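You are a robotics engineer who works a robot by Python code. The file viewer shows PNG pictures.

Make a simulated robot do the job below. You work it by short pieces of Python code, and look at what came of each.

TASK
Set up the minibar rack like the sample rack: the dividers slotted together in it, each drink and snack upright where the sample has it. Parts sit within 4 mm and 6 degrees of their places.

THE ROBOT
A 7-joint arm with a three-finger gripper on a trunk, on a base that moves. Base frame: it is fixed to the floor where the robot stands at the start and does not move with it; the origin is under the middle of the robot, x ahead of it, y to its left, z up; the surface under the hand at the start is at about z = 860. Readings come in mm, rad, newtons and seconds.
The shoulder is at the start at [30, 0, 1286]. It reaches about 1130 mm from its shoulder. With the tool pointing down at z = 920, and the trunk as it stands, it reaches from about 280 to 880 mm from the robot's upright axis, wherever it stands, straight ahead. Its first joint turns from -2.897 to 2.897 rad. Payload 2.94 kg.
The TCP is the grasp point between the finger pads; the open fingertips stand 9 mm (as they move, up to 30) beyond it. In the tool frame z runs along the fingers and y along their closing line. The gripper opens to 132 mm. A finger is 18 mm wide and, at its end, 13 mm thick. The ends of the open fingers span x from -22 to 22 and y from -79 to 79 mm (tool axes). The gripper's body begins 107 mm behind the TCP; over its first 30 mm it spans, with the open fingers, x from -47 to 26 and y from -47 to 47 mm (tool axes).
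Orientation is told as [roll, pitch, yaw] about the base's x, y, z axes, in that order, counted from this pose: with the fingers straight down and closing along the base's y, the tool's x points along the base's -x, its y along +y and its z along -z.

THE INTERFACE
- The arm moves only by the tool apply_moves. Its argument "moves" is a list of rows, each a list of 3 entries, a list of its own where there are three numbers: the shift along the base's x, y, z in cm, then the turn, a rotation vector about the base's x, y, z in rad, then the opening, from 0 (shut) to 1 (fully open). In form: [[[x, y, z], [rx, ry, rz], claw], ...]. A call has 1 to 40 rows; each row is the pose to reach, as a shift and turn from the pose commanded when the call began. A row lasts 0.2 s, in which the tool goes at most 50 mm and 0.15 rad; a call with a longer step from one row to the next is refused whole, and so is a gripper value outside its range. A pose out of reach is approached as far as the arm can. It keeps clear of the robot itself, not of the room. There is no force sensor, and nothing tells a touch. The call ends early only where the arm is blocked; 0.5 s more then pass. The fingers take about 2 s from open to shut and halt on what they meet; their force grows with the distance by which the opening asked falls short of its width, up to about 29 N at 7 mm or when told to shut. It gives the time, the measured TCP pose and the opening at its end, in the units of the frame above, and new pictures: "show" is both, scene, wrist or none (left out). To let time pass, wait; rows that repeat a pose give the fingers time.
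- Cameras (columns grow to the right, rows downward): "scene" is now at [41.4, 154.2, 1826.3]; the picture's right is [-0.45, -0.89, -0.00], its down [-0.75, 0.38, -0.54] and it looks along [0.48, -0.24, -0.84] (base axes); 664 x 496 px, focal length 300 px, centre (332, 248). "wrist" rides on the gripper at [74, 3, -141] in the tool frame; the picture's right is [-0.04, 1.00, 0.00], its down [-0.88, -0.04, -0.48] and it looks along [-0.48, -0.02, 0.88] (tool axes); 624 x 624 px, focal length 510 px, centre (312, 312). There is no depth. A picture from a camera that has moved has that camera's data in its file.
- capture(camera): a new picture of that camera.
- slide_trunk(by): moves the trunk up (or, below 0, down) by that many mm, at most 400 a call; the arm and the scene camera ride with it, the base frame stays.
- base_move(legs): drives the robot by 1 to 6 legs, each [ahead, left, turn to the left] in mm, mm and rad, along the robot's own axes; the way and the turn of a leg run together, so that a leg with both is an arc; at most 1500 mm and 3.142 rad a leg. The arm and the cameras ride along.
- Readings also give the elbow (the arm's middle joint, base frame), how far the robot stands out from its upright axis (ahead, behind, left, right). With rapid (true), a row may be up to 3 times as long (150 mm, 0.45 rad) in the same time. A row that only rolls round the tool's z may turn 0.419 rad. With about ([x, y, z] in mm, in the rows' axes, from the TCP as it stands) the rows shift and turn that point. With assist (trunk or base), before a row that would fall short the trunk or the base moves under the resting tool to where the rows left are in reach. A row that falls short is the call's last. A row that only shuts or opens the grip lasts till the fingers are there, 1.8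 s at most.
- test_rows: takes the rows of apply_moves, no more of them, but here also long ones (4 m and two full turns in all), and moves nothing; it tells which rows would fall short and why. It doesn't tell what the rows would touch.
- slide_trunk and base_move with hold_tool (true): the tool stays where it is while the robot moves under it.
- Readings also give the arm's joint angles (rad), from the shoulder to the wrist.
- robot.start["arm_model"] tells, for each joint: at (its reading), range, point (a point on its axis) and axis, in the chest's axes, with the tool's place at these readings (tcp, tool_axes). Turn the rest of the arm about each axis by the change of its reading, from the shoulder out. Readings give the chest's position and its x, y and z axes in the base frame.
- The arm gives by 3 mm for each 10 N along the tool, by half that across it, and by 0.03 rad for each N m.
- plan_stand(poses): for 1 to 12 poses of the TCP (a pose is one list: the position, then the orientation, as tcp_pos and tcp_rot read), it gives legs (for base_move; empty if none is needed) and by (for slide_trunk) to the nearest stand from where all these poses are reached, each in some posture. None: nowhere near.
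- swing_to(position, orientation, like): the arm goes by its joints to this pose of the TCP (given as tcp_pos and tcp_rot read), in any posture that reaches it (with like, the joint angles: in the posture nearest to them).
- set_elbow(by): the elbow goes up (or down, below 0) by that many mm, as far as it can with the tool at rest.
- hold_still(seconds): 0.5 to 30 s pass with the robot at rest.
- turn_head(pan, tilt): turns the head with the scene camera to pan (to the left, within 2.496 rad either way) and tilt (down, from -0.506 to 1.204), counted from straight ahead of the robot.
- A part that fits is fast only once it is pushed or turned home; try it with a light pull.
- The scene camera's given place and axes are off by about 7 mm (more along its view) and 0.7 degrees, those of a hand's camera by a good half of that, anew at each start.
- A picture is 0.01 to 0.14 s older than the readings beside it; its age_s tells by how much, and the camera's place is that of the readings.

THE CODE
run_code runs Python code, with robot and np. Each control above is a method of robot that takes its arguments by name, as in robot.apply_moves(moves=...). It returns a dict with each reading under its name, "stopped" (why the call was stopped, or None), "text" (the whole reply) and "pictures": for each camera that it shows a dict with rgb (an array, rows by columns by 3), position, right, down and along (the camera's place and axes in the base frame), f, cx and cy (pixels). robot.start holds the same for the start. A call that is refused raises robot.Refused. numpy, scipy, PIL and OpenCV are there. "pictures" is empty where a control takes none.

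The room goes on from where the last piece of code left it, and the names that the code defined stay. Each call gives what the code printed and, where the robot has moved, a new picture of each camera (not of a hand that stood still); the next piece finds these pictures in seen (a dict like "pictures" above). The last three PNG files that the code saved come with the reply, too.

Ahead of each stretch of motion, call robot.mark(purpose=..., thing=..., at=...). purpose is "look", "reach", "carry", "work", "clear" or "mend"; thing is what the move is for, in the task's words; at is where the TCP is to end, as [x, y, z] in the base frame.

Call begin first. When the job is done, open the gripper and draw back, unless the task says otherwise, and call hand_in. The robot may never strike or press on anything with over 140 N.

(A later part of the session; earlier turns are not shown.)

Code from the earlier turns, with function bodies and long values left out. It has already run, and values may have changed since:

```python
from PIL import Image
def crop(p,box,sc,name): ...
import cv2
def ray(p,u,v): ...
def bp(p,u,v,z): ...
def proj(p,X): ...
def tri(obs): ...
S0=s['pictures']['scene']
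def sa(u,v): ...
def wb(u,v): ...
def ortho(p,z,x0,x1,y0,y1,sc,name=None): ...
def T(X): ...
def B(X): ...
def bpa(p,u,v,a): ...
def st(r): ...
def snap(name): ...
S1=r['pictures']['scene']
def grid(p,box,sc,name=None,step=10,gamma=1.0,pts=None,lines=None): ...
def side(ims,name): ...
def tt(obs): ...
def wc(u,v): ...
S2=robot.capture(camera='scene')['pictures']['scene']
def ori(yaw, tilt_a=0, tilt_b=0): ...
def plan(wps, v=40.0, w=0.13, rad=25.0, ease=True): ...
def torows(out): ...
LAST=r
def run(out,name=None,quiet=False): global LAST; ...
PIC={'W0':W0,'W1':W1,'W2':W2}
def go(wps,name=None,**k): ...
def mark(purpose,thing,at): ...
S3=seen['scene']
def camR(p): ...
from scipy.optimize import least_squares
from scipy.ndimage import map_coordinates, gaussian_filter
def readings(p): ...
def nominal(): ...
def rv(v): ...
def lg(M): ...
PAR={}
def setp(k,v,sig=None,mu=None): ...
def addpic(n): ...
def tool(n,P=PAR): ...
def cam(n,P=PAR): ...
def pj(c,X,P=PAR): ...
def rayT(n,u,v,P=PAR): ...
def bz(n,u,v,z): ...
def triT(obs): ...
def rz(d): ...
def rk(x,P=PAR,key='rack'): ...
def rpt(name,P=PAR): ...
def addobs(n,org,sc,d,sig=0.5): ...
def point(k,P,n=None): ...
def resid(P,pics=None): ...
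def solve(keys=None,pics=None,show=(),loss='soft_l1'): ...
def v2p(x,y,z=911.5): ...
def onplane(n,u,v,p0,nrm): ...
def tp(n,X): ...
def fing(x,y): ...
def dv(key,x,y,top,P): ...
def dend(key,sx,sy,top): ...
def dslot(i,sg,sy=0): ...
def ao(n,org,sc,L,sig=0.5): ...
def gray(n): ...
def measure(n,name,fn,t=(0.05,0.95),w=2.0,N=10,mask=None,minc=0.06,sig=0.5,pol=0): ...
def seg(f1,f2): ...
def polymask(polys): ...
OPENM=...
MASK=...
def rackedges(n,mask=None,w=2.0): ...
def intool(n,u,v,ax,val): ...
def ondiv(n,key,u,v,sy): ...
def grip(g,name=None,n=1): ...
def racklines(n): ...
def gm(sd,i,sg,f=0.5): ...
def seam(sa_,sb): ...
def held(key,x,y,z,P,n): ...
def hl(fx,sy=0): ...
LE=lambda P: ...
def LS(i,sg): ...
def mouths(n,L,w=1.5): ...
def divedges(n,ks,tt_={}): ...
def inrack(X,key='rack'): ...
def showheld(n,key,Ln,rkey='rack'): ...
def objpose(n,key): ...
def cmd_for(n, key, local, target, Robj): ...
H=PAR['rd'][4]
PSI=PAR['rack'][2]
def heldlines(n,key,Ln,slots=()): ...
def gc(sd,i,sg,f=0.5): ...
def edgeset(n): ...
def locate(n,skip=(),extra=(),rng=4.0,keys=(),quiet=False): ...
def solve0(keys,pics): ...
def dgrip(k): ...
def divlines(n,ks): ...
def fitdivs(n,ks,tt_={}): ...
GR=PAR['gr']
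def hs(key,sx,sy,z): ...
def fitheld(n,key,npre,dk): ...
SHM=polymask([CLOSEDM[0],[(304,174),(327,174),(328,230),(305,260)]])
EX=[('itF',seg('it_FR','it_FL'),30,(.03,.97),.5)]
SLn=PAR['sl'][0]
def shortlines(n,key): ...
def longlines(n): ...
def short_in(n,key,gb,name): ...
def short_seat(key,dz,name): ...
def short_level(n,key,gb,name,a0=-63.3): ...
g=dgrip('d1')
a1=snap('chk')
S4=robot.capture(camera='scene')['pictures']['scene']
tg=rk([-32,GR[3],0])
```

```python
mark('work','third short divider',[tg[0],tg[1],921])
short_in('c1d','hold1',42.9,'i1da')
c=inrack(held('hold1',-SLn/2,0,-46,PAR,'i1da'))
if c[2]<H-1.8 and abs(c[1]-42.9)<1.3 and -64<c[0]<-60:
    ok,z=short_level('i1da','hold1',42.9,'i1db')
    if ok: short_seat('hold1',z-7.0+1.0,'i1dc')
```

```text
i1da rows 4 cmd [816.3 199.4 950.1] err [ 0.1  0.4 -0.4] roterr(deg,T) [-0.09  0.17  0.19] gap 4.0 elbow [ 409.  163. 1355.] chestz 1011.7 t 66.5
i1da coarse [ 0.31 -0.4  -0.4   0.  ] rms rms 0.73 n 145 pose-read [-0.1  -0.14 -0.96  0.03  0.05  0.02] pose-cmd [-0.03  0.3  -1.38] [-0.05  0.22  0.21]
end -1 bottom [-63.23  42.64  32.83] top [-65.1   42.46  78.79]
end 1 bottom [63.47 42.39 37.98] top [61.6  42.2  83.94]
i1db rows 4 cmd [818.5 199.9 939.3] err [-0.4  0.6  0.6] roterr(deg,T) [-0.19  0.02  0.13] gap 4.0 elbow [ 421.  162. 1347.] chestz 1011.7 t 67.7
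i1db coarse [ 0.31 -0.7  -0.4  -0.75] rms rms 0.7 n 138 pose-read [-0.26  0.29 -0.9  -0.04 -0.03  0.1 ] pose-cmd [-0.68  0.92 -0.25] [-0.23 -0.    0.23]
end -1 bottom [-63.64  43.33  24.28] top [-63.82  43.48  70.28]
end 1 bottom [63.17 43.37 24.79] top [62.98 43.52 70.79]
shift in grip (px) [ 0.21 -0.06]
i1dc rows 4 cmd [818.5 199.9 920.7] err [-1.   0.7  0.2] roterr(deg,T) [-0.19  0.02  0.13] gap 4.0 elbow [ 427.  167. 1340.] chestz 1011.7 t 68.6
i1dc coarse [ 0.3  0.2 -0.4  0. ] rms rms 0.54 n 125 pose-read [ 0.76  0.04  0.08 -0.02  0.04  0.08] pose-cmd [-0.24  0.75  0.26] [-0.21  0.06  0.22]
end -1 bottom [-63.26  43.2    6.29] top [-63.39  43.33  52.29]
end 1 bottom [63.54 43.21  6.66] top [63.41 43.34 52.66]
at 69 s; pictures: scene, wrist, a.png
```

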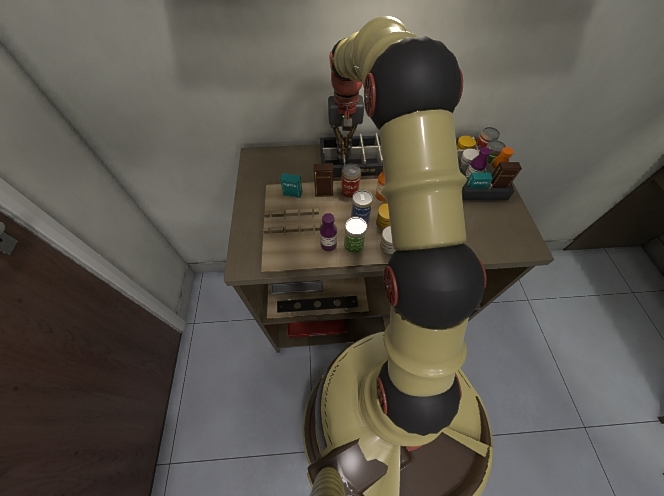

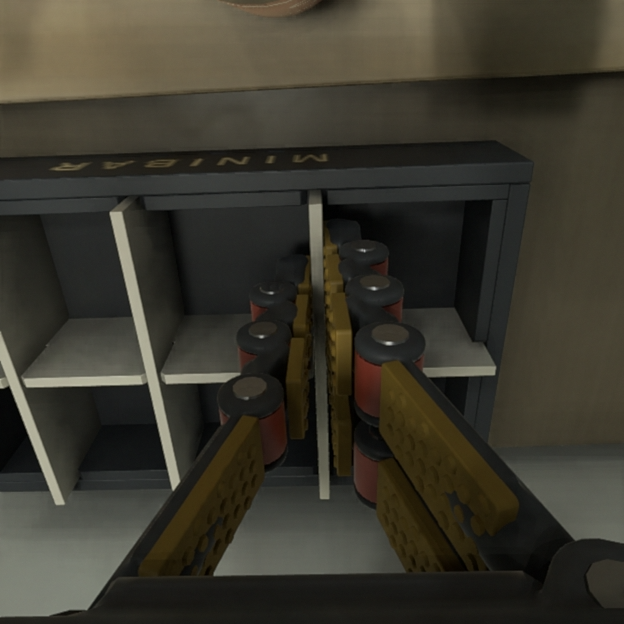

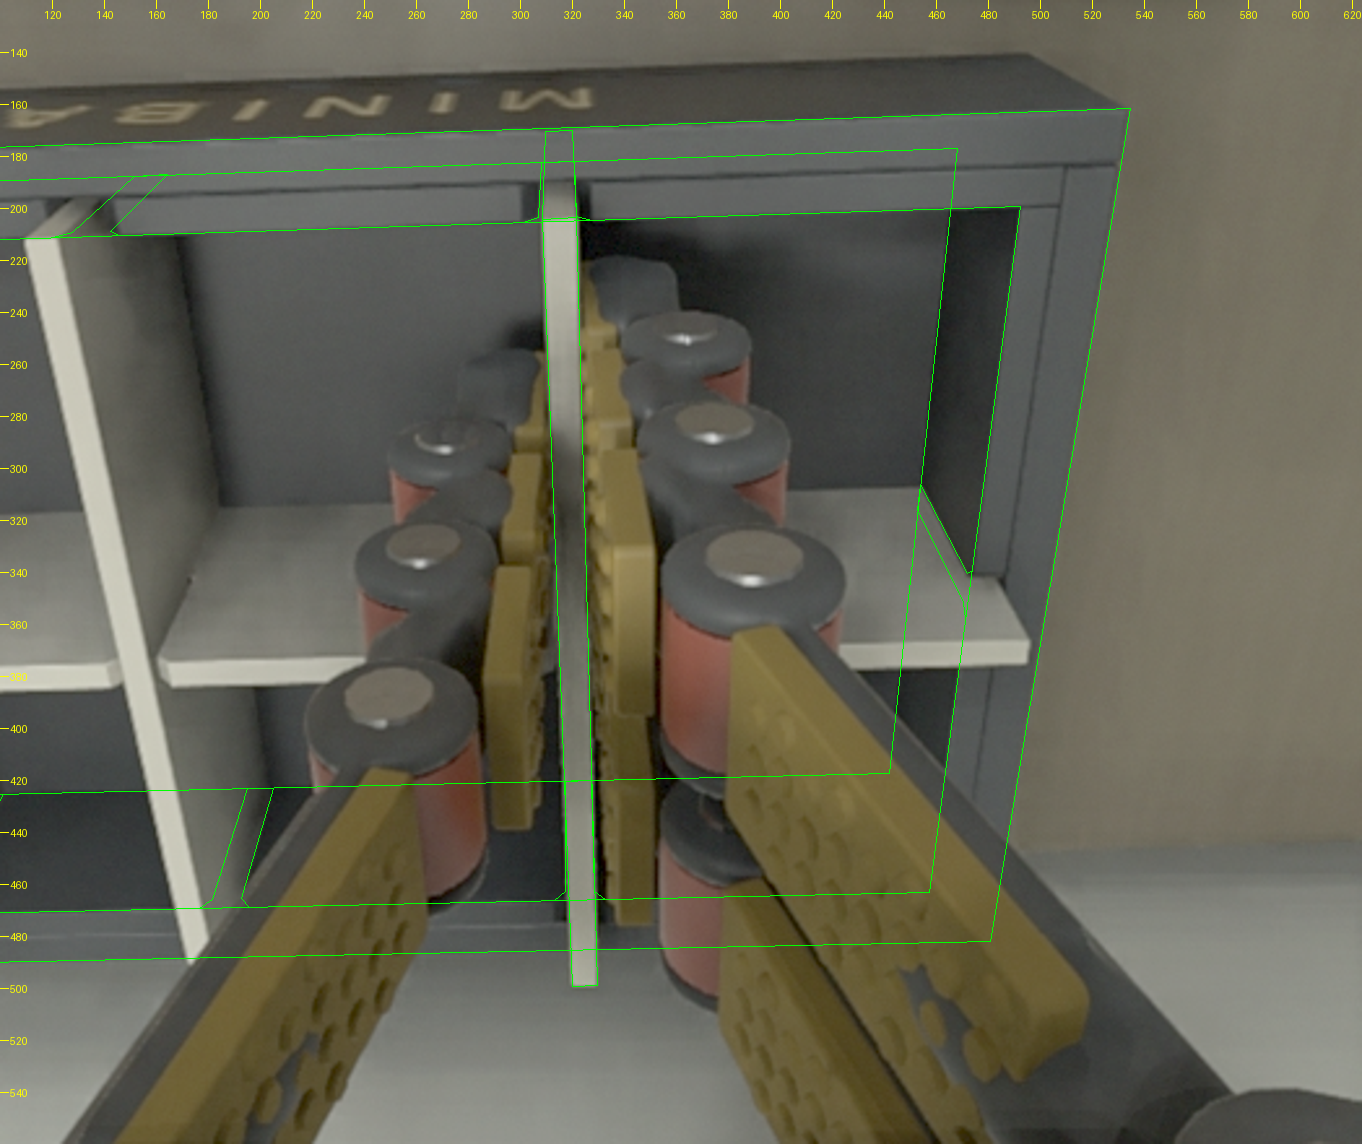

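```python
def circ_pts(n,c,w,mask=None,N=36,minc=0.05):
    th=np.linspace(0,2*np.pi,N,endpoint=False); U=np.stack([np.cos(th),np.sin(th),0*th],1)
    q=pj(cam(n),np.array(c[:3])+c[3]*U); tq=np.roll(q,-1,0)-np.roll(q,1,0); out=[]
    ss=np.arange(-w-1.5,w+1.51,.25)
    for p_,d in zip(q,tq):
        if not(6<p_[0]<618 and 6<p_[1]<618) or (mask is not None and mask[int(p_[1]),int(p_[0])]): continue
        d=d/np.linalg.norm(d); nr=np.array([-d[1],d[0]])
        g=p_+ss[:,None,None]*nr+np.linspace(-1,1,3)[None,:,None]*d
        pr=np.stack([map_coordinates(gray(n)[...,k],[g[...,1]-.5,g[...,0]-.5],order=1).mean(1) for k in range(3)],1)**(1/2.2)
        gr=np.linalg.norm(pr[4:]-pr[:-4],axis=1); sm=ss[2:-2]; i=int(np.argmax(gr*(np.abs(sm)<=w)))
        if abs(sm[i])>=w-.1 or gr[i]/(pr.mean()+.05)<minc: continue
        out.append(p_+nr*sm[i])
    return np.array(out).reshape(-1,2)
def fitcirc(c,ns,free=(0,1,2,3),ws=(4,2.5,1.5),masks={}):
    c=np.array(c,float); free=list(free)
    for w in ws:
        D=[]
        for n in ns:
            for u,v in circ_pts(n,c,w,masks.get(n,MASK.get(n) if n in('zzz',) else None)): D.append(np.concatenate(rayT(n,u,v)))
        D=np.array(D)
        def f(x):
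            k=c.copy(); k[free]=x; X=D[:,:3]+D[:,3:]*((k[2]-D[:,2])/D[:,5])[:,None]
            return np.hypot(X[:,0]-k[0],X[:,1]-k[1])-k[3]
        o=least_squares(f,c[free],loss='cauchy',f_scale=.4); c[free]=o.x
    return c,round(float(np.median(np.abs(o.fun))),2),len(D)
def circlines(n,cs):
    th=np.linspace(0,2*np.pi,41); U=np.stack([np.cos(th),np.sin(th),0*th],1)
    return [pj(cam(n),np.array(c[:3])+c[3]*U) for c in cs]
G={}
def ini(obs,r): return list(triT(obs)[0])+[r]
G['yellow']=fitcirc(ini([('v1',238,91),('W1',502,240)],25),['v1','W1'])
G['orange']=fitcirc(ini([('v1',225,284),('W1',452.7,381.8)],13),['v1','W1','W0'])
G['cola']=fitcirc(ini([('v1',378.5,292),('W1',526.6,413.5)],24),['v1','W1','c1a'])
G['tonic']=fitcirc(ini([('v1',350,135),('v2',30,160)],24),['v1','v2'])
G['purple0']=fitcirc([617.9,252.7,983.2,13],['v1','v2','h2'])
G['purple']=fitcirc([521.5,265.1,G['purple0'][0][2],G['purple0'][0][3]],['h1d'],free=(0,1))
zy=G['yellow'][0][2]
G['white']=fitcirc(list(bz('W1',558,149,zy))+[25],['W1','W2'],free=(0,1,3))
for k,v in G.items(): print(k,np.round(v[0],1),v[1:])
d_=T(bp(S2,355.5,224,G['cola'][0][2]))-T(bp(S2,362,196,G['cola'][0][2])); print('green guess',G['tonic'][0][:3]+d_)
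print('white by scene',T(bp(S2,392.3,233.3,zy))-T(bp(S2,387.6,209.5,zy))+G['yellow'][0][:3])
# the sample
SG={}
SG['yellow']=fitcirc(list(bz('W0',*wb(452,893),zy+1.5))+[G['yellow'][0][3]],['W0'],free=(0,1))
SG['white']=fitcirc(list(bz('W0',*wb(510,738),zy+1.5))+[G['white'][0][3]],['W0'],free=(0,1))
SG['orange']=fitcirc(list(bz('W0',*wb(284,688),984.7))+[G['orange'][0][3]],['W0'],free=(0,1))
SG['purple']=fitcirc(list(bz('W0',*wb(560,775),984.7))+[G['orange'][0][3]],['W0'],free=(0,1))
zc=G['cola'][0][2]+1.5
SG['green']=fitcirc(list(bz('W0',*wb(252,762),zc))+[G['cola'][0][3]],['W0'],free=(0,1))
SG['cola']=fitcirc(list(bz('W0',*wb(190,922),zc))+[G['cola'][0][3]],['W0'],free=(0,1))
for k,v in SG.items(): print('sample',k,np.round(inrack(v[0][:3],'samp'),1),v[1:])
for nm,o in dict(m1=[('W0',*wb(742,556)),('W1',150,266.5)],m2=[('W0',*wb(534,484)),('W1',85.5,241.5)],m3=[('W0',*wb(783,477)),('W1',158,238.5)],c1=[('W0',*wb(459,582)),('W1',50.5,254)],c2=[('W0',*wb(493,497)),('W1',56.5,223)]).items():
    print('sample',nm,np.round(inrack(triT(o)[0],'samp'),1))
grid(PIC['W0'],(90,370,290,540),6,'a.png',lines=circlines('W0',[v[0] for v in SG.values()]))
grid(PIC['v1'],(180,0,550,340),3.5,'b.png',lines=circlines('v1',[v[0] for v in G.values()]),step=20)
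grid(PIC['W1'],(400,90,624,440),3.5,'c.png',lines=circlines('W1',[v[0] for v in G.values()]),step=20)
```

```text
yellow [582.9 104.2 921.9  25.7] (0.15, 68)
orange [683.2  95.5 983.8  14.5] (0.22, 108)
cola [708.7 191.  951.3  25.5] (0.16, 67)
tonic [606.2 170.7 950.8  24.7] (0.16, 49)
purple0 [618.6 252.7 983.6  14.1] (0.14, 98)
purple [522.3 265.6 983.6  14.1] (0.12, 26)
white [507.9 104.8 921.9  25.9] (0.15, 72)
green guess [514.776 198.195 950.844]
white by scene [504.021 105.392 921.901]
sample yellow [-30.5  73.   62.8] (0.44, 35)
sample white [-30.4  12.3  62.8] (0.21, 21)
sample orange [ 30.3 -44.1 124.1] (0.04, 33)
sample purple [-31.  -44.3 124.1] (0.24, 34)
sample green [30.6 15.9 92.2] (0.3, 24)
sample cola [29.4 75.2 92.2] (0.45, 25)
sample m1 [-56.3 -73.9  71.1]
sample m2 [ -5.  -73.5  71.1]
sample m3 [ -55.8 -100.2   72.8]
sample c1 [  4.6 -74.5 110.1]
sample c2 [  5.2 -99.1 110.3]
at 69 s; pictures: a.png, b.png, c.png
```

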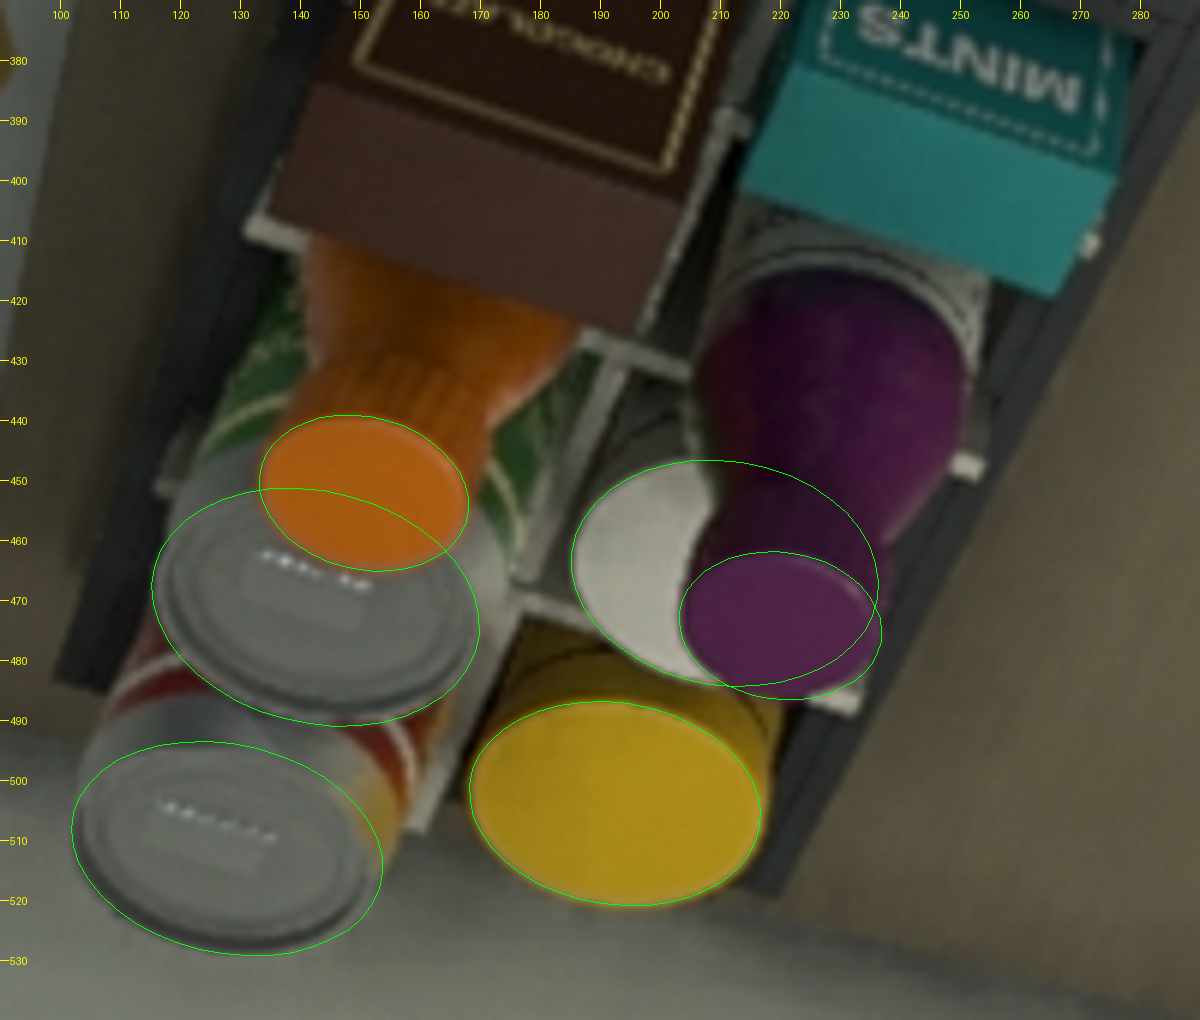

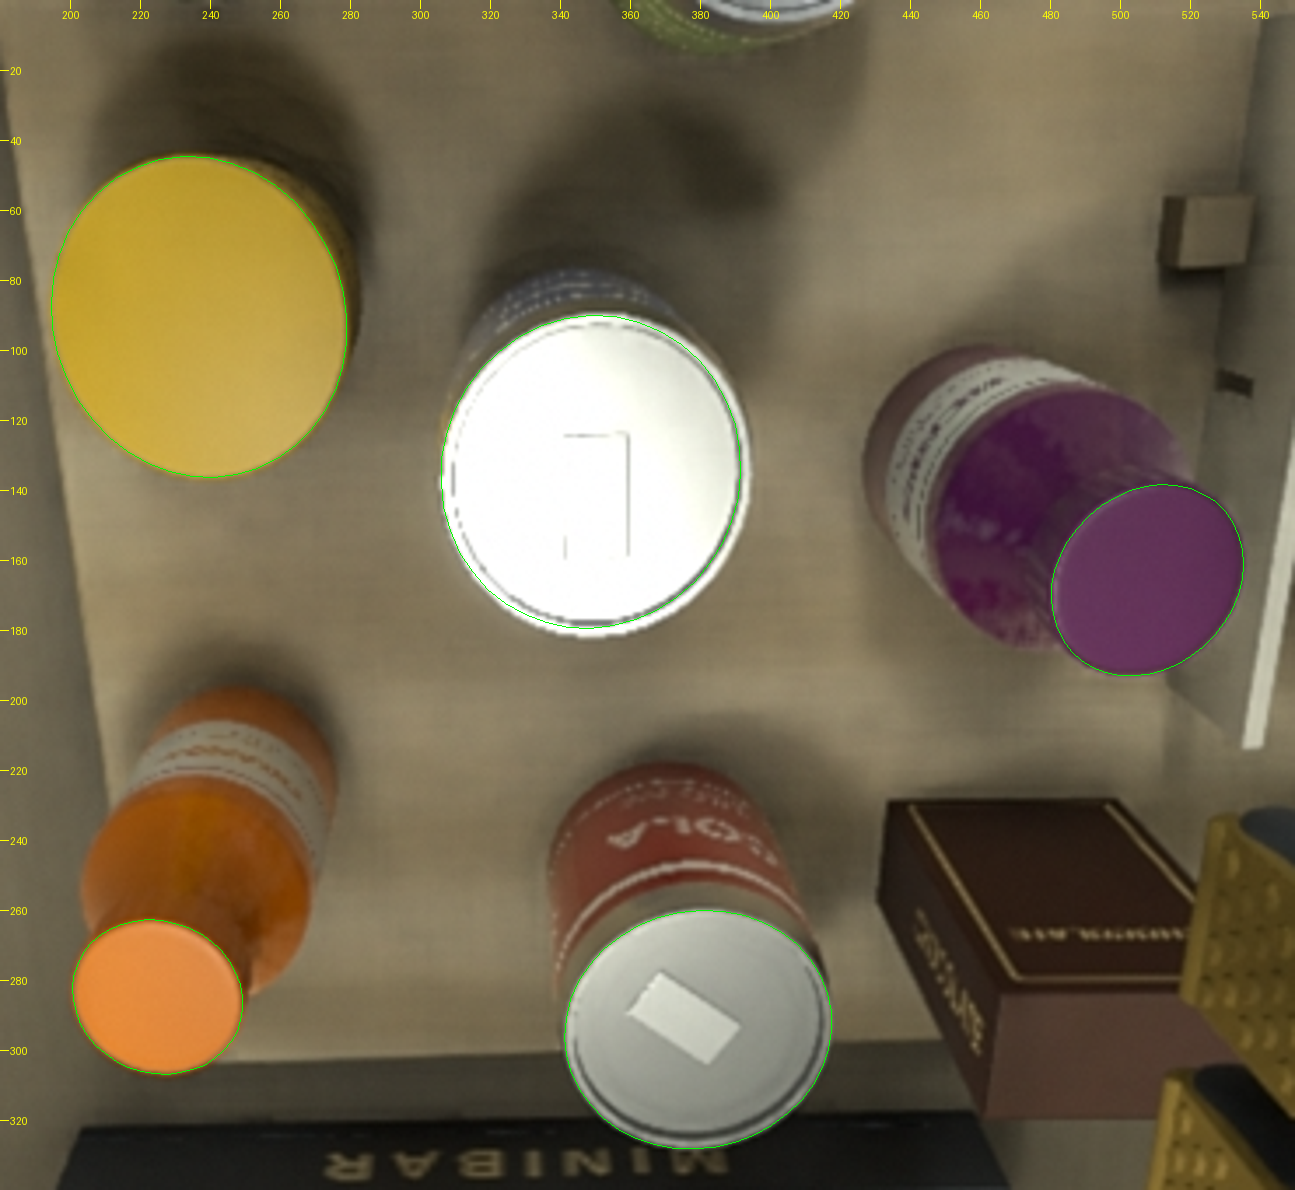

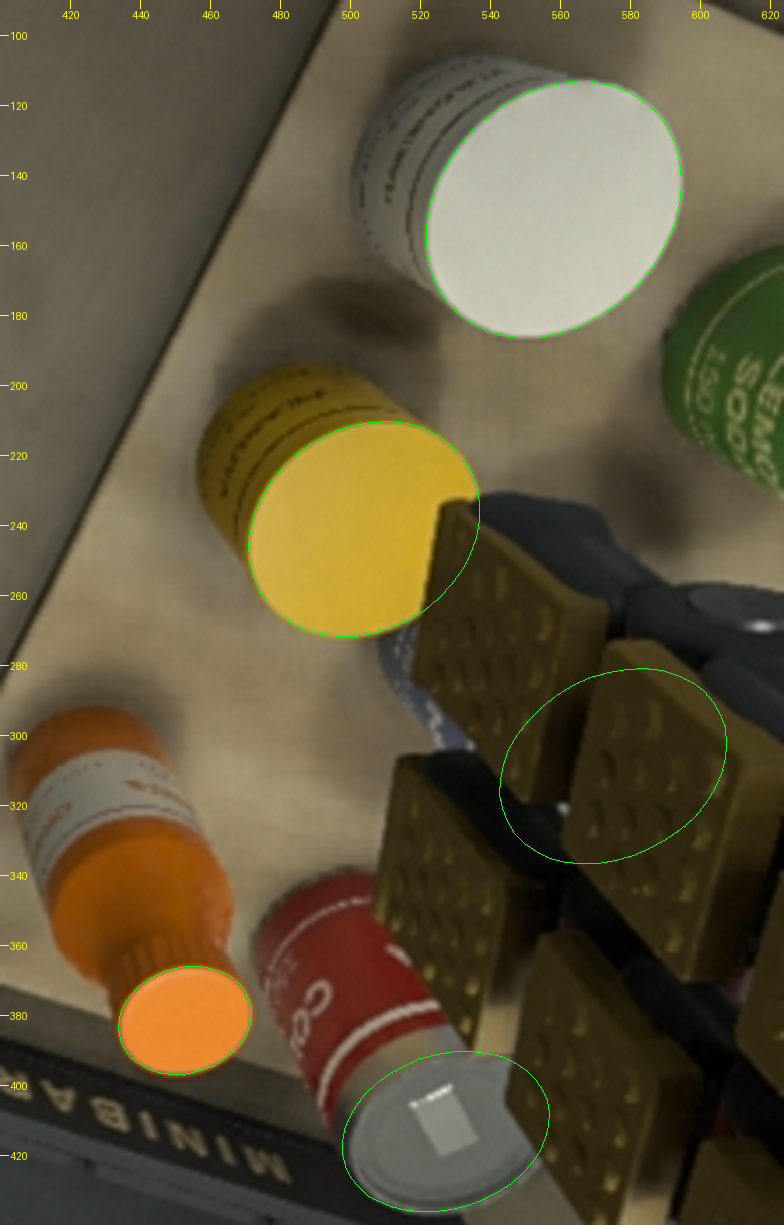

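```python
def v2q(x,y): return (185+x/5,240+y/5)
# boxes: centre a,b,yaw, width (along local y), depth (along local x), top z
def bcorner(B_,sx,sy,top): return rz(B_[2])@np.array([sx*B_[4]/2,sy*B_[3]/2,0])+[B_[0],B_[1],B_[5] if top else B_[6]]
def fitbox(b0,obs,free):
    b0=np.array(b0,float)
    def f(x):
        b=b0.copy(); b[free]=x
        return np.concatenate([pj(cam(n),bcorner(b,*c))[0]-uv for n,c,uv in obs])
    o=least_squares(f,b0[free]); b0[free]=o.x; return b0,round(float(np.sqrt(np.mean(o.fun**2))),2)
ZT=866.0
mi,e=fitbox([705,365,15,52,26,929,ZT],[('v2',(-1,-1,0),v2q(877,53)),('v2',(-1,1,0),v2q(1228,133)),('v2',(1,-1,0),v2q(828,208)),('v2',(-1,-1,1),v2q(917,256)),('v2',(-1,1,1),v2q(1333,350)),('v2',(1,1,1),v2q(1259,521)),('v2',(1,-1,1),v2q(858,435))],[0,1,2,3,4,5]); print('mints',np.round(mi,1),e)
ch,e=fitbox([707,269,0,52,25,969,ZT],[('v2',(-1,-1,0),v2q(191,83)),('v2',(-1,1,0),v2q(558,78)),('v2',(-1,-1,1),v2q(35,450)),('v2',(-1,1,1),v2q(522,447)),('v2',(1,1,1),v2q(534,642)),('v2',(1,-1,1),v2q(60,650)),('v1',(-1,-1,1),(420+208/4.5,1276/4.5)),('v1',(1,-1,1),(420+189/4.5,1440/4.5)),('v1',(-1,-1,0),(420+62/4.5,1028/4.5))],[0,1,2,3,4,5]); print('choc',np.round(ch,1),e)
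print('table back edge',bz('c3',30,411,860.6),bz('v2',500,486,860.6),bz('v2',572,483,860.6))
print('skirting foot',bz('h1',560,235,0),bz('g1a',600,251,0))
# scene camera: correct its mount with points known from the hand camera
def spts():
    L=[(S2,rpt('ot_BL'),235+510/6,95+253/6),(S2,rpt('ot_BR'),235+921/6,95+236/6),(S2,G['orange'][0][:3],235+920/6,95+419/6),(S2,G['purple0'][0][:3],235+573/6,95+543/6),(S2,G['yellow'][0][:3],235+916/6,95+687/6),(S2,G['white'][0][:3],235+944/6,95+830/6),(S2,G['cola'][0][:3],235+696/6,95+443/6),(S2,dend('d0',1,0,1)(PAR,0),235+203/6,95+525/6),
       (S0,G['orange'][0][:3],*sa(716,264)),(S0,G['yellow'][0][:3],*sa(714,460)),(S0,G['white'][0][:3],*sa(723,567)),(S0,G['purple0'][0][:3],*sa(456,366)),(S0,rpt('s:ob_FR'),375+257/14,165+852/14),(S0,rpt('ot_BL'),280+127/14,165+163/14),(S0,rpt('ot_BR'),280+878/14,165+127/14),(S0,SG['orange'][0][:3],375+688/14,165+362/14)]
    return L
def fix(p,x):
    Rc=camR(p); q=dict(p); q['position']=p['position']+Rc@x[:3]; Rc=Rc@rv(x[3:]); q['right'],q['down'],q['along']=Rc.T; return q
o=least_squares(lambda x:np.concatenate([(proj(fix(p,x),B(X))[0]-[u,v])/.6 for p,X,u,v in spts()]+[x[:3]/7,x[3:]/.7]),np.zeros(6)); SX=o.x; print('scene fix',SX,np.sqrt(np.mean(o.fun**2)))
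S0f,S1f,S2f,S3f=[fix(p,SX) for p in(S0,S1,S2,S3)]
print('shelf bottom corner',tt([(S0f,147.5,87.5),(S1f,194.5,112.5)]),'led',tt([(S0f,186,89.5),(S1f,235,114.3)]))
for a in(720,735,750): print(a,np.round(bpa(S0f,300,85,a)),np.round(bpa(S0f,186,89.5,a)))
wq=proj(S3f,B(tool('v2')[0]+[0,0,268]))[0]; dist=(B(tool('v2')[0]+[0,0,268])-S3f['position'])@S3f['along']; print('wrist at',wq,'mm per px',dist/300)
side([grid(PIC['h1'],(500,180,624,320),5,gamma=.8),grid(S3,(250,0,350,110),7,pts=[wq])],'a.png')
```

```text
mints [711.  361.1 -15.8  52.3  25.2 931.6 866. ] 0.15
choc [706.  268.   -1.1  52.1  25.3 970.5 866. ] 0.4
table back edge [ 938.279 -104.354  860.6  ] [933.049 471.961 860.6  ] [930.983 537.944 860.6  ]
skirting foot [936.839 972.714   0.   ] [ 943.024 1038.764    0.   ]
scene fix [ 4.732  7.688  5.663 -0.538 -0.131 -0.189] 0.39006304520171614
shelf bottom corner (array([ 733.4,  556.9, 1400.7]), [0.0, 0.0]) led (array([ 737.4,  468.7, 1389.8]), [0.0, 0.0])
720 [ 720.  182. 1400.] [ 720.  461. 1400.]
735 [ 735.  183. 1391.] [ 735.  468. 1391.]
750 [ 750.  183. 1383.] [ 750.  474. 1383.]
wrist at [293.733  23.645] mm per px 1.5637798436880166
at 69 s; pictures: a.png
```

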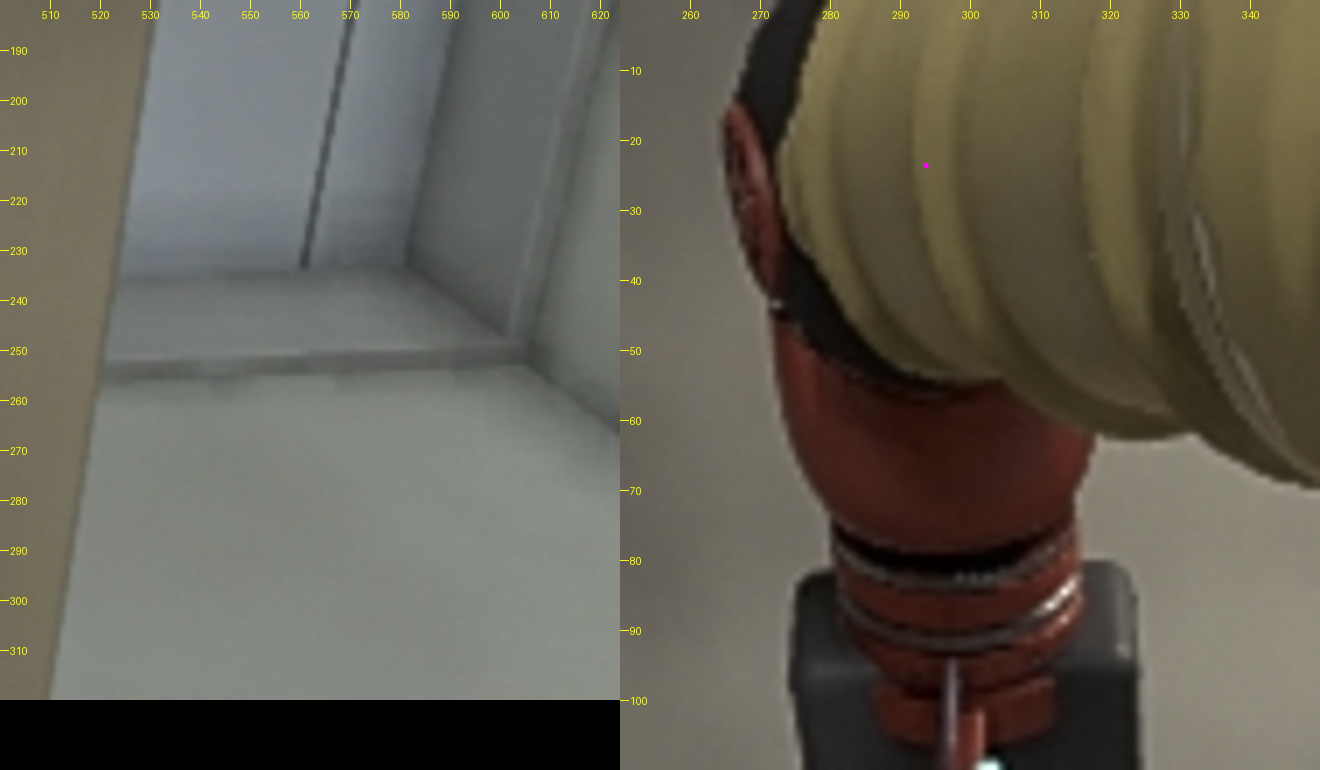

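```python
mark('clear','third short divider',[818,200,990])
grip(14)
YM=mi[2]-90
mark('reach','mints',[mi[0],mi[1],946])
go([([818.5,200,1000],None,None),([775,335,1020],-65,36),([mi[0]+1,mi[1]-1,990],YM,44)],'hm',rad=40)
addpic('hm'); solve0(['pose_hm'],['hm'])
def boxlines(n,b):
    return [pj(cam(n),np.array([bcorner(b,sx,sy,t) for sx,sy in((-1,-1),(1,-1),(1,1),(-1,1),(-1,-1))])) for t in(0,1)]
grid(PIC['hm'],(160,130,480,480),3.5,'a.png',gamma=0.8,lines=boxlines('hm',mi),step=20)
```

```text
rows 1 cmd [818.5 199.9 920.7] err [-0.   1.8 -1.5] roterr(deg,T) [-0.07  0.14  0.13] gap 13.8 elbow [ 427.  167. 1340.] chestz 1011.7 t 69.4
hm rows 18 cmd [712.  360.1 990. ] err [-0.4  0.2 -0.8] roterr(deg,T) [-0.04  0.07  0.02] gap 44.0 elbow [ 337.  218. 1390.] chestz 1010.9 t 74.5
at 75 s; pictures: scene, wrist, a.png
```

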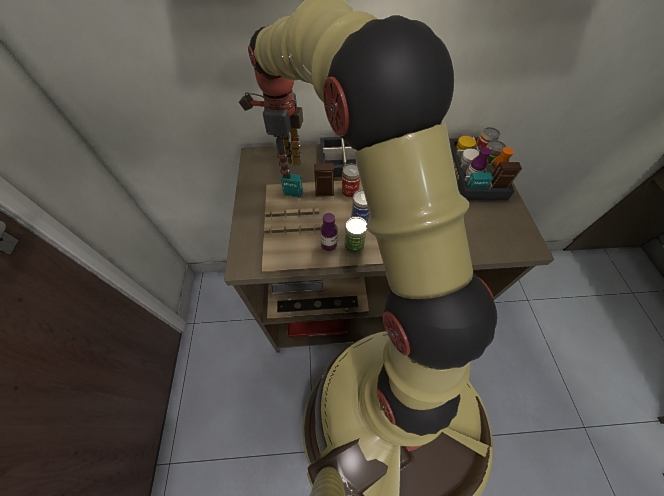

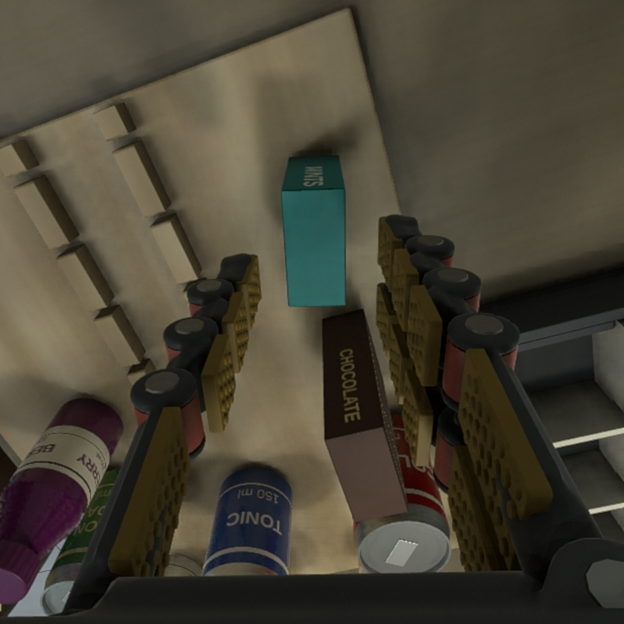

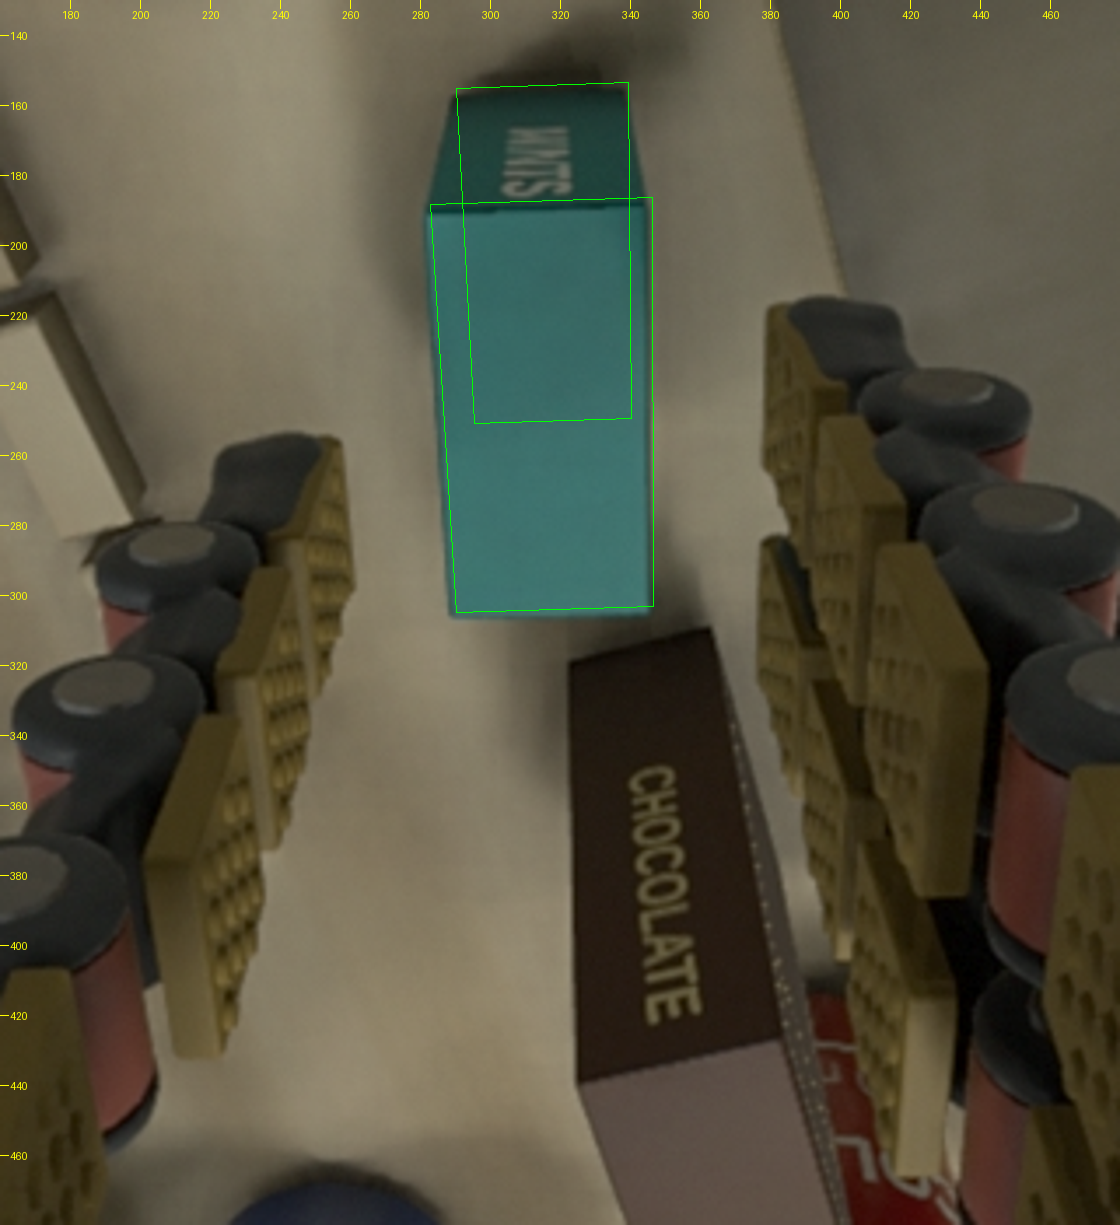

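```python
go([([711.0,359.9,946],YM,38)],'gma',v=25)
grip(20,'gmb')
CELL={'mints':(-30.7,-87.1),'choc':(30.3,-87.1),'purple':(-30.7,-44.1),'orange':(30.3,-44.1),'white':(-30.7,12.4),'green':(30.3,12.4),'yellow':(-30.7,73.4),'cola':(30.3,73.4)}
def cell(k): return rk([*CELL[k],0])
tg=cell('mints'); print(tg)
mark('carry','mints',[tg[0],tg[1],948])
go([([711,360,1012],YM+8,None),([795,325,1015],-65,None),([tg[0]+1,tg[1],1003],PSI,None)],'cm',rad=45)
addpic('cm')
side([Image.fromarray(PIC['gmb']['rgb'])],'b.png')
```

```text
gma rows 3 cmd [711.  359.9 946. ] err [ 1.9  0.5 -0.5] roterr(deg,T) [-0.42 -0.   -0.04] gap 37.6 elbow [ 351.  223. 1384.] chestz 1010.9 t 75.8
gmb rows 1 cmd [711.  359.9 946. ] err [2.2 0.  0. ] roterr(deg,T) [-0.23 -0.17  0.07] gap 26.0 elbow [ 349.  223. 1383.] chestz 1010.9 t 77.4
[816.559  70.326 860.591]
cm rows 16 cmd [ 817.6   70.3 1003. ] err [-1.1 -2.  -1.3] roterr(deg,T) [-0.11  0.06 -0.2 ] gap 26.0 elbow [ 407.  111. 1362.] chestz 1011.3 t 81.7
at 82 s; pictures: scene, wrist, b.png
```

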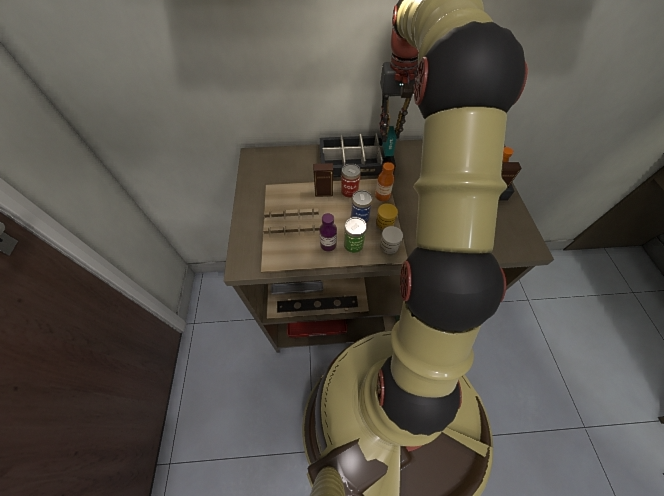

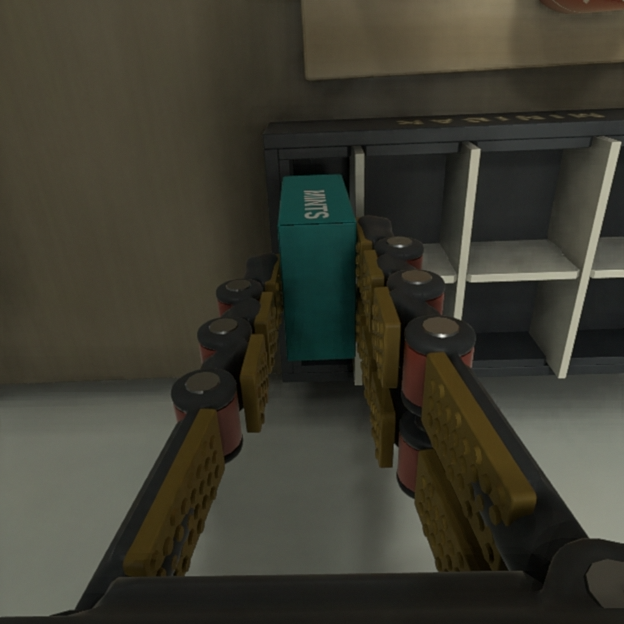

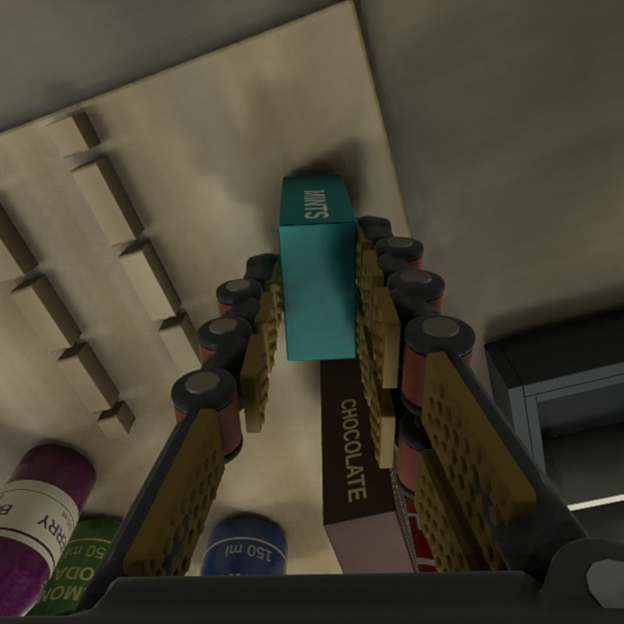

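```python
ZD=53.0
def rkf(x): return lambda P,n: rk(x,P)
def divE(short=(1,2,3),long=True):
    E=[]
    for i in short:
        for sy in(-1,1): E.append(('gd%d%d'%(i,sy),seg(rkf([-63.4,PAR['gr'][i]+2*sy,ZD]),rkf([63.4,PAR['gr'][i]+2*sy,ZD])),10,(.05,.95),.9))
    if long: E.append(('gl',seg(rkf([1.6,-106,ZD]),rkf([1.6,106,ZD])),14,(.03,.97),1.1))
    return E
def hb(key,dim,sx,sy,z): return lambda P,n: held(key,sx*dim[0]/2,sy*dim[1]/2,z*dim[2],P,n)
def fitheldbox(n,key,dim,mu):
    setp(key,mu,[2,1,1.5,.7,.7,1])
    for w in(5,2.5,1.5):
        for sy in(-1,1):
            measure(n,'hs%d'%sy,seg(hb(key,dim,-1,sy,0),hb(key,dim,1,sy,0)),N=8,w=w,sig=.8)
            measure(n,'hv%d'%sy,seg(hb(key,dim,-1,sy,0),hb(key,dim,-1,sy,-1)),N=8,w=w)
        for nm,sx,z in(('hn',-1,0),('hb',-1,-1),('hf',1,0)): measure(n,nm,seg(hb(key,dim,sx,-1,z),hb(key,dim,sx,1,z)),t=(.1,.9),N=6,w=w,minc=.03)
        rms=solve0([key],[n])
    print(key,rms,np.round(PAR[key],2))
def hboxlines(n,key,dim): return [pj(cam(n),np.array([hb(key,dim,*c)(PAR,n) for c in((-1,-1,0),(1,-1,0),(1,1,0),(-1,1,0),(-1,-1,0),(-1,-1,-1),(-1,1,-1),(-1,1,0))]))]
def fingermask(gap,extra=()):
    d=(gap-4)/2; k=lambda v: 2.7+(v-220)*0.0075
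    Lf=[(310,250),(270,250),(247,285),(234,330),(234,365),(214,385),(215,420),(110,565),(75,624),(190,624),(215,560),(268,475),(290,455),(312,440)]
    Rf=[(322,215),(365,215),(392,245),(405,285),(430,335),(428,375),(520,485),(570,535),(624,535),(624,624),(400,624),(380,515),(350,500),(330,478)]
    sh=lambda P_,s:[(u+s*d*min(k(v),3.9 if v<470 else 3.9-(v-470)*0.02),v) for u,v in P_]
    return polymask([sh(Lf,-1),sh(Rf,1),OPENM[2]]+list(extra))
def hull(L,grow=4):
    P_=cv2.convexHull(np.concatenate(L).astype(np.float32))[:,0]; c=P_.mean(0); return [tuple(p+grow*(p-c)/np.linalg.norm(p-c)) for p in P_]
def divtops(n): return [pj(cam(n),np.array(e[1](PAR,n))) for e in divE()]
DM=(52.3,25.8,65.6)
fitheldbox('cm','holdm',DM,[0,0,14,0,0,0])
MASK['cm']=fingermask(26,[hull(hboxlines('cm','holdm',DM))])
locate('cm',extra=EX+divE(),skip=('gm','gc','ifB','ifL','itL'))
def showobj(n,key,h,k):
    b=inrack(held(key,0,0,-h,PAR,n)); t=inrack(held(key,0,0,0,PAR,n)); _,Ro=objpose(n,key)
    print(k,'bottom off',np.round(b[:2]-CELL[k],2),'z',round(b[2],1),'top off',np.round(t[:2]-CELL[k],2),'rot',np.round(lg(rz(PSI).T@Ro),2))
showobj('cm','holdm',DM[2],'mints')
grid(PIC['cm'],(200,90,624,420),3.3,'a.png',gamma=0.55,lines=racklines('cm')[:2]+hboxlines('cm','holdm',DM)+divtops('cm'),step=20)
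```

```text
holdm rms 0.61 n 117 [-0.82  0.43 13.75  1.63  0.43 -0.15]
cm coarse [ 0.36 -0.4  -0.7   0.  ] rms rms 0.66 n 198 pose-read [-0.11 -0.23  0.7  -0.02 -0.01 -0.01] pose-cmd [-1.23 -2.25 -0.6 ] [-0.14  0.05 -0.21]
mints bottom off [ 0.03 -3.87] z 62.5 top off [ 0.59 -1.85] rot [-1.76  0.49 -0.06]
at 82 s; pictures: a.png
```

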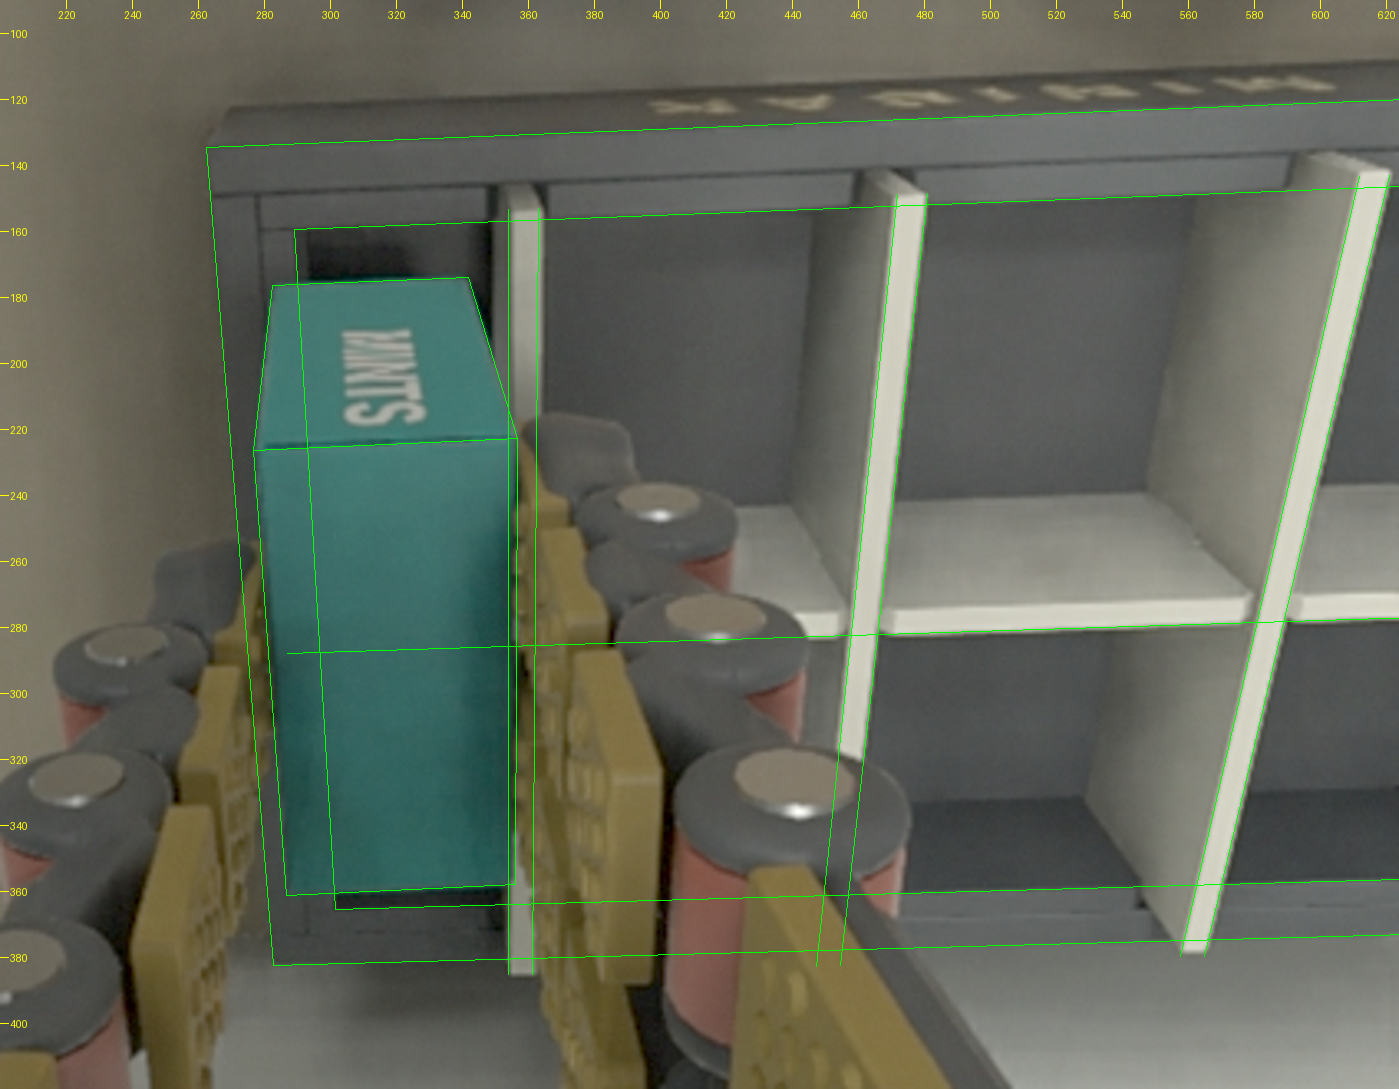

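```python
def put(n,key,h,k,zs,name,off=(0,0),Ro=None,v=14):
    Ro=rz(PSI) if Ro is None else Ro
    W=[cmd_for(n,key,[0,0,-h],rk([CELL[k][0]+off[0],CELL[k][1]+off[1],z]),Ro)+(None,) for z in zs]
    go(W,name,v=v,rad=2); addpic(name); solve0(['pose_'+name],[name])
put('cm','holdm',DM[2],'mints',[57,41],'pm1')
MASK['pm1']=MASK['cm']; locate('pm1',extra=EX+divE(),skip=('gm','gc','ifB','ifL','itL')); showobj('pm1','holdm',DM[2],'mints')
grid(PIC['pm1'],(200,90,624,420),3,'a.png',gamma=0.55,lines=racklines('pm1')[:2]+hboxlines('pm1','holdm',DM)+divtops('pm1'),step=20)
```

```text
pm1 rows 3 cmd [816.9  71.8 981.5] err [0.2 0.1 1.4] roterr(deg,T) [-0.16  0.14  0.09] gap 26.0 elbow [ 411.  109. 1356.] chestz 1011.3 t 82.9
pm1 coarse [ 0.37 -1.   -0.7   0.  ] rms rms 0.66 n 143 pose-read [-1.29 -0.43 -0.86 -0.04  0.07 -0.02] pose-cmd [-1.09 -0.38  0.52] [-0.2   0.21  0.08]
mints bottom off [-0.09  1.79] z 42.1 top off [0.09 1.86] rot [-0.06  0.15  0.28]
at 83 s; pictures: scene, wrist, a.png
```

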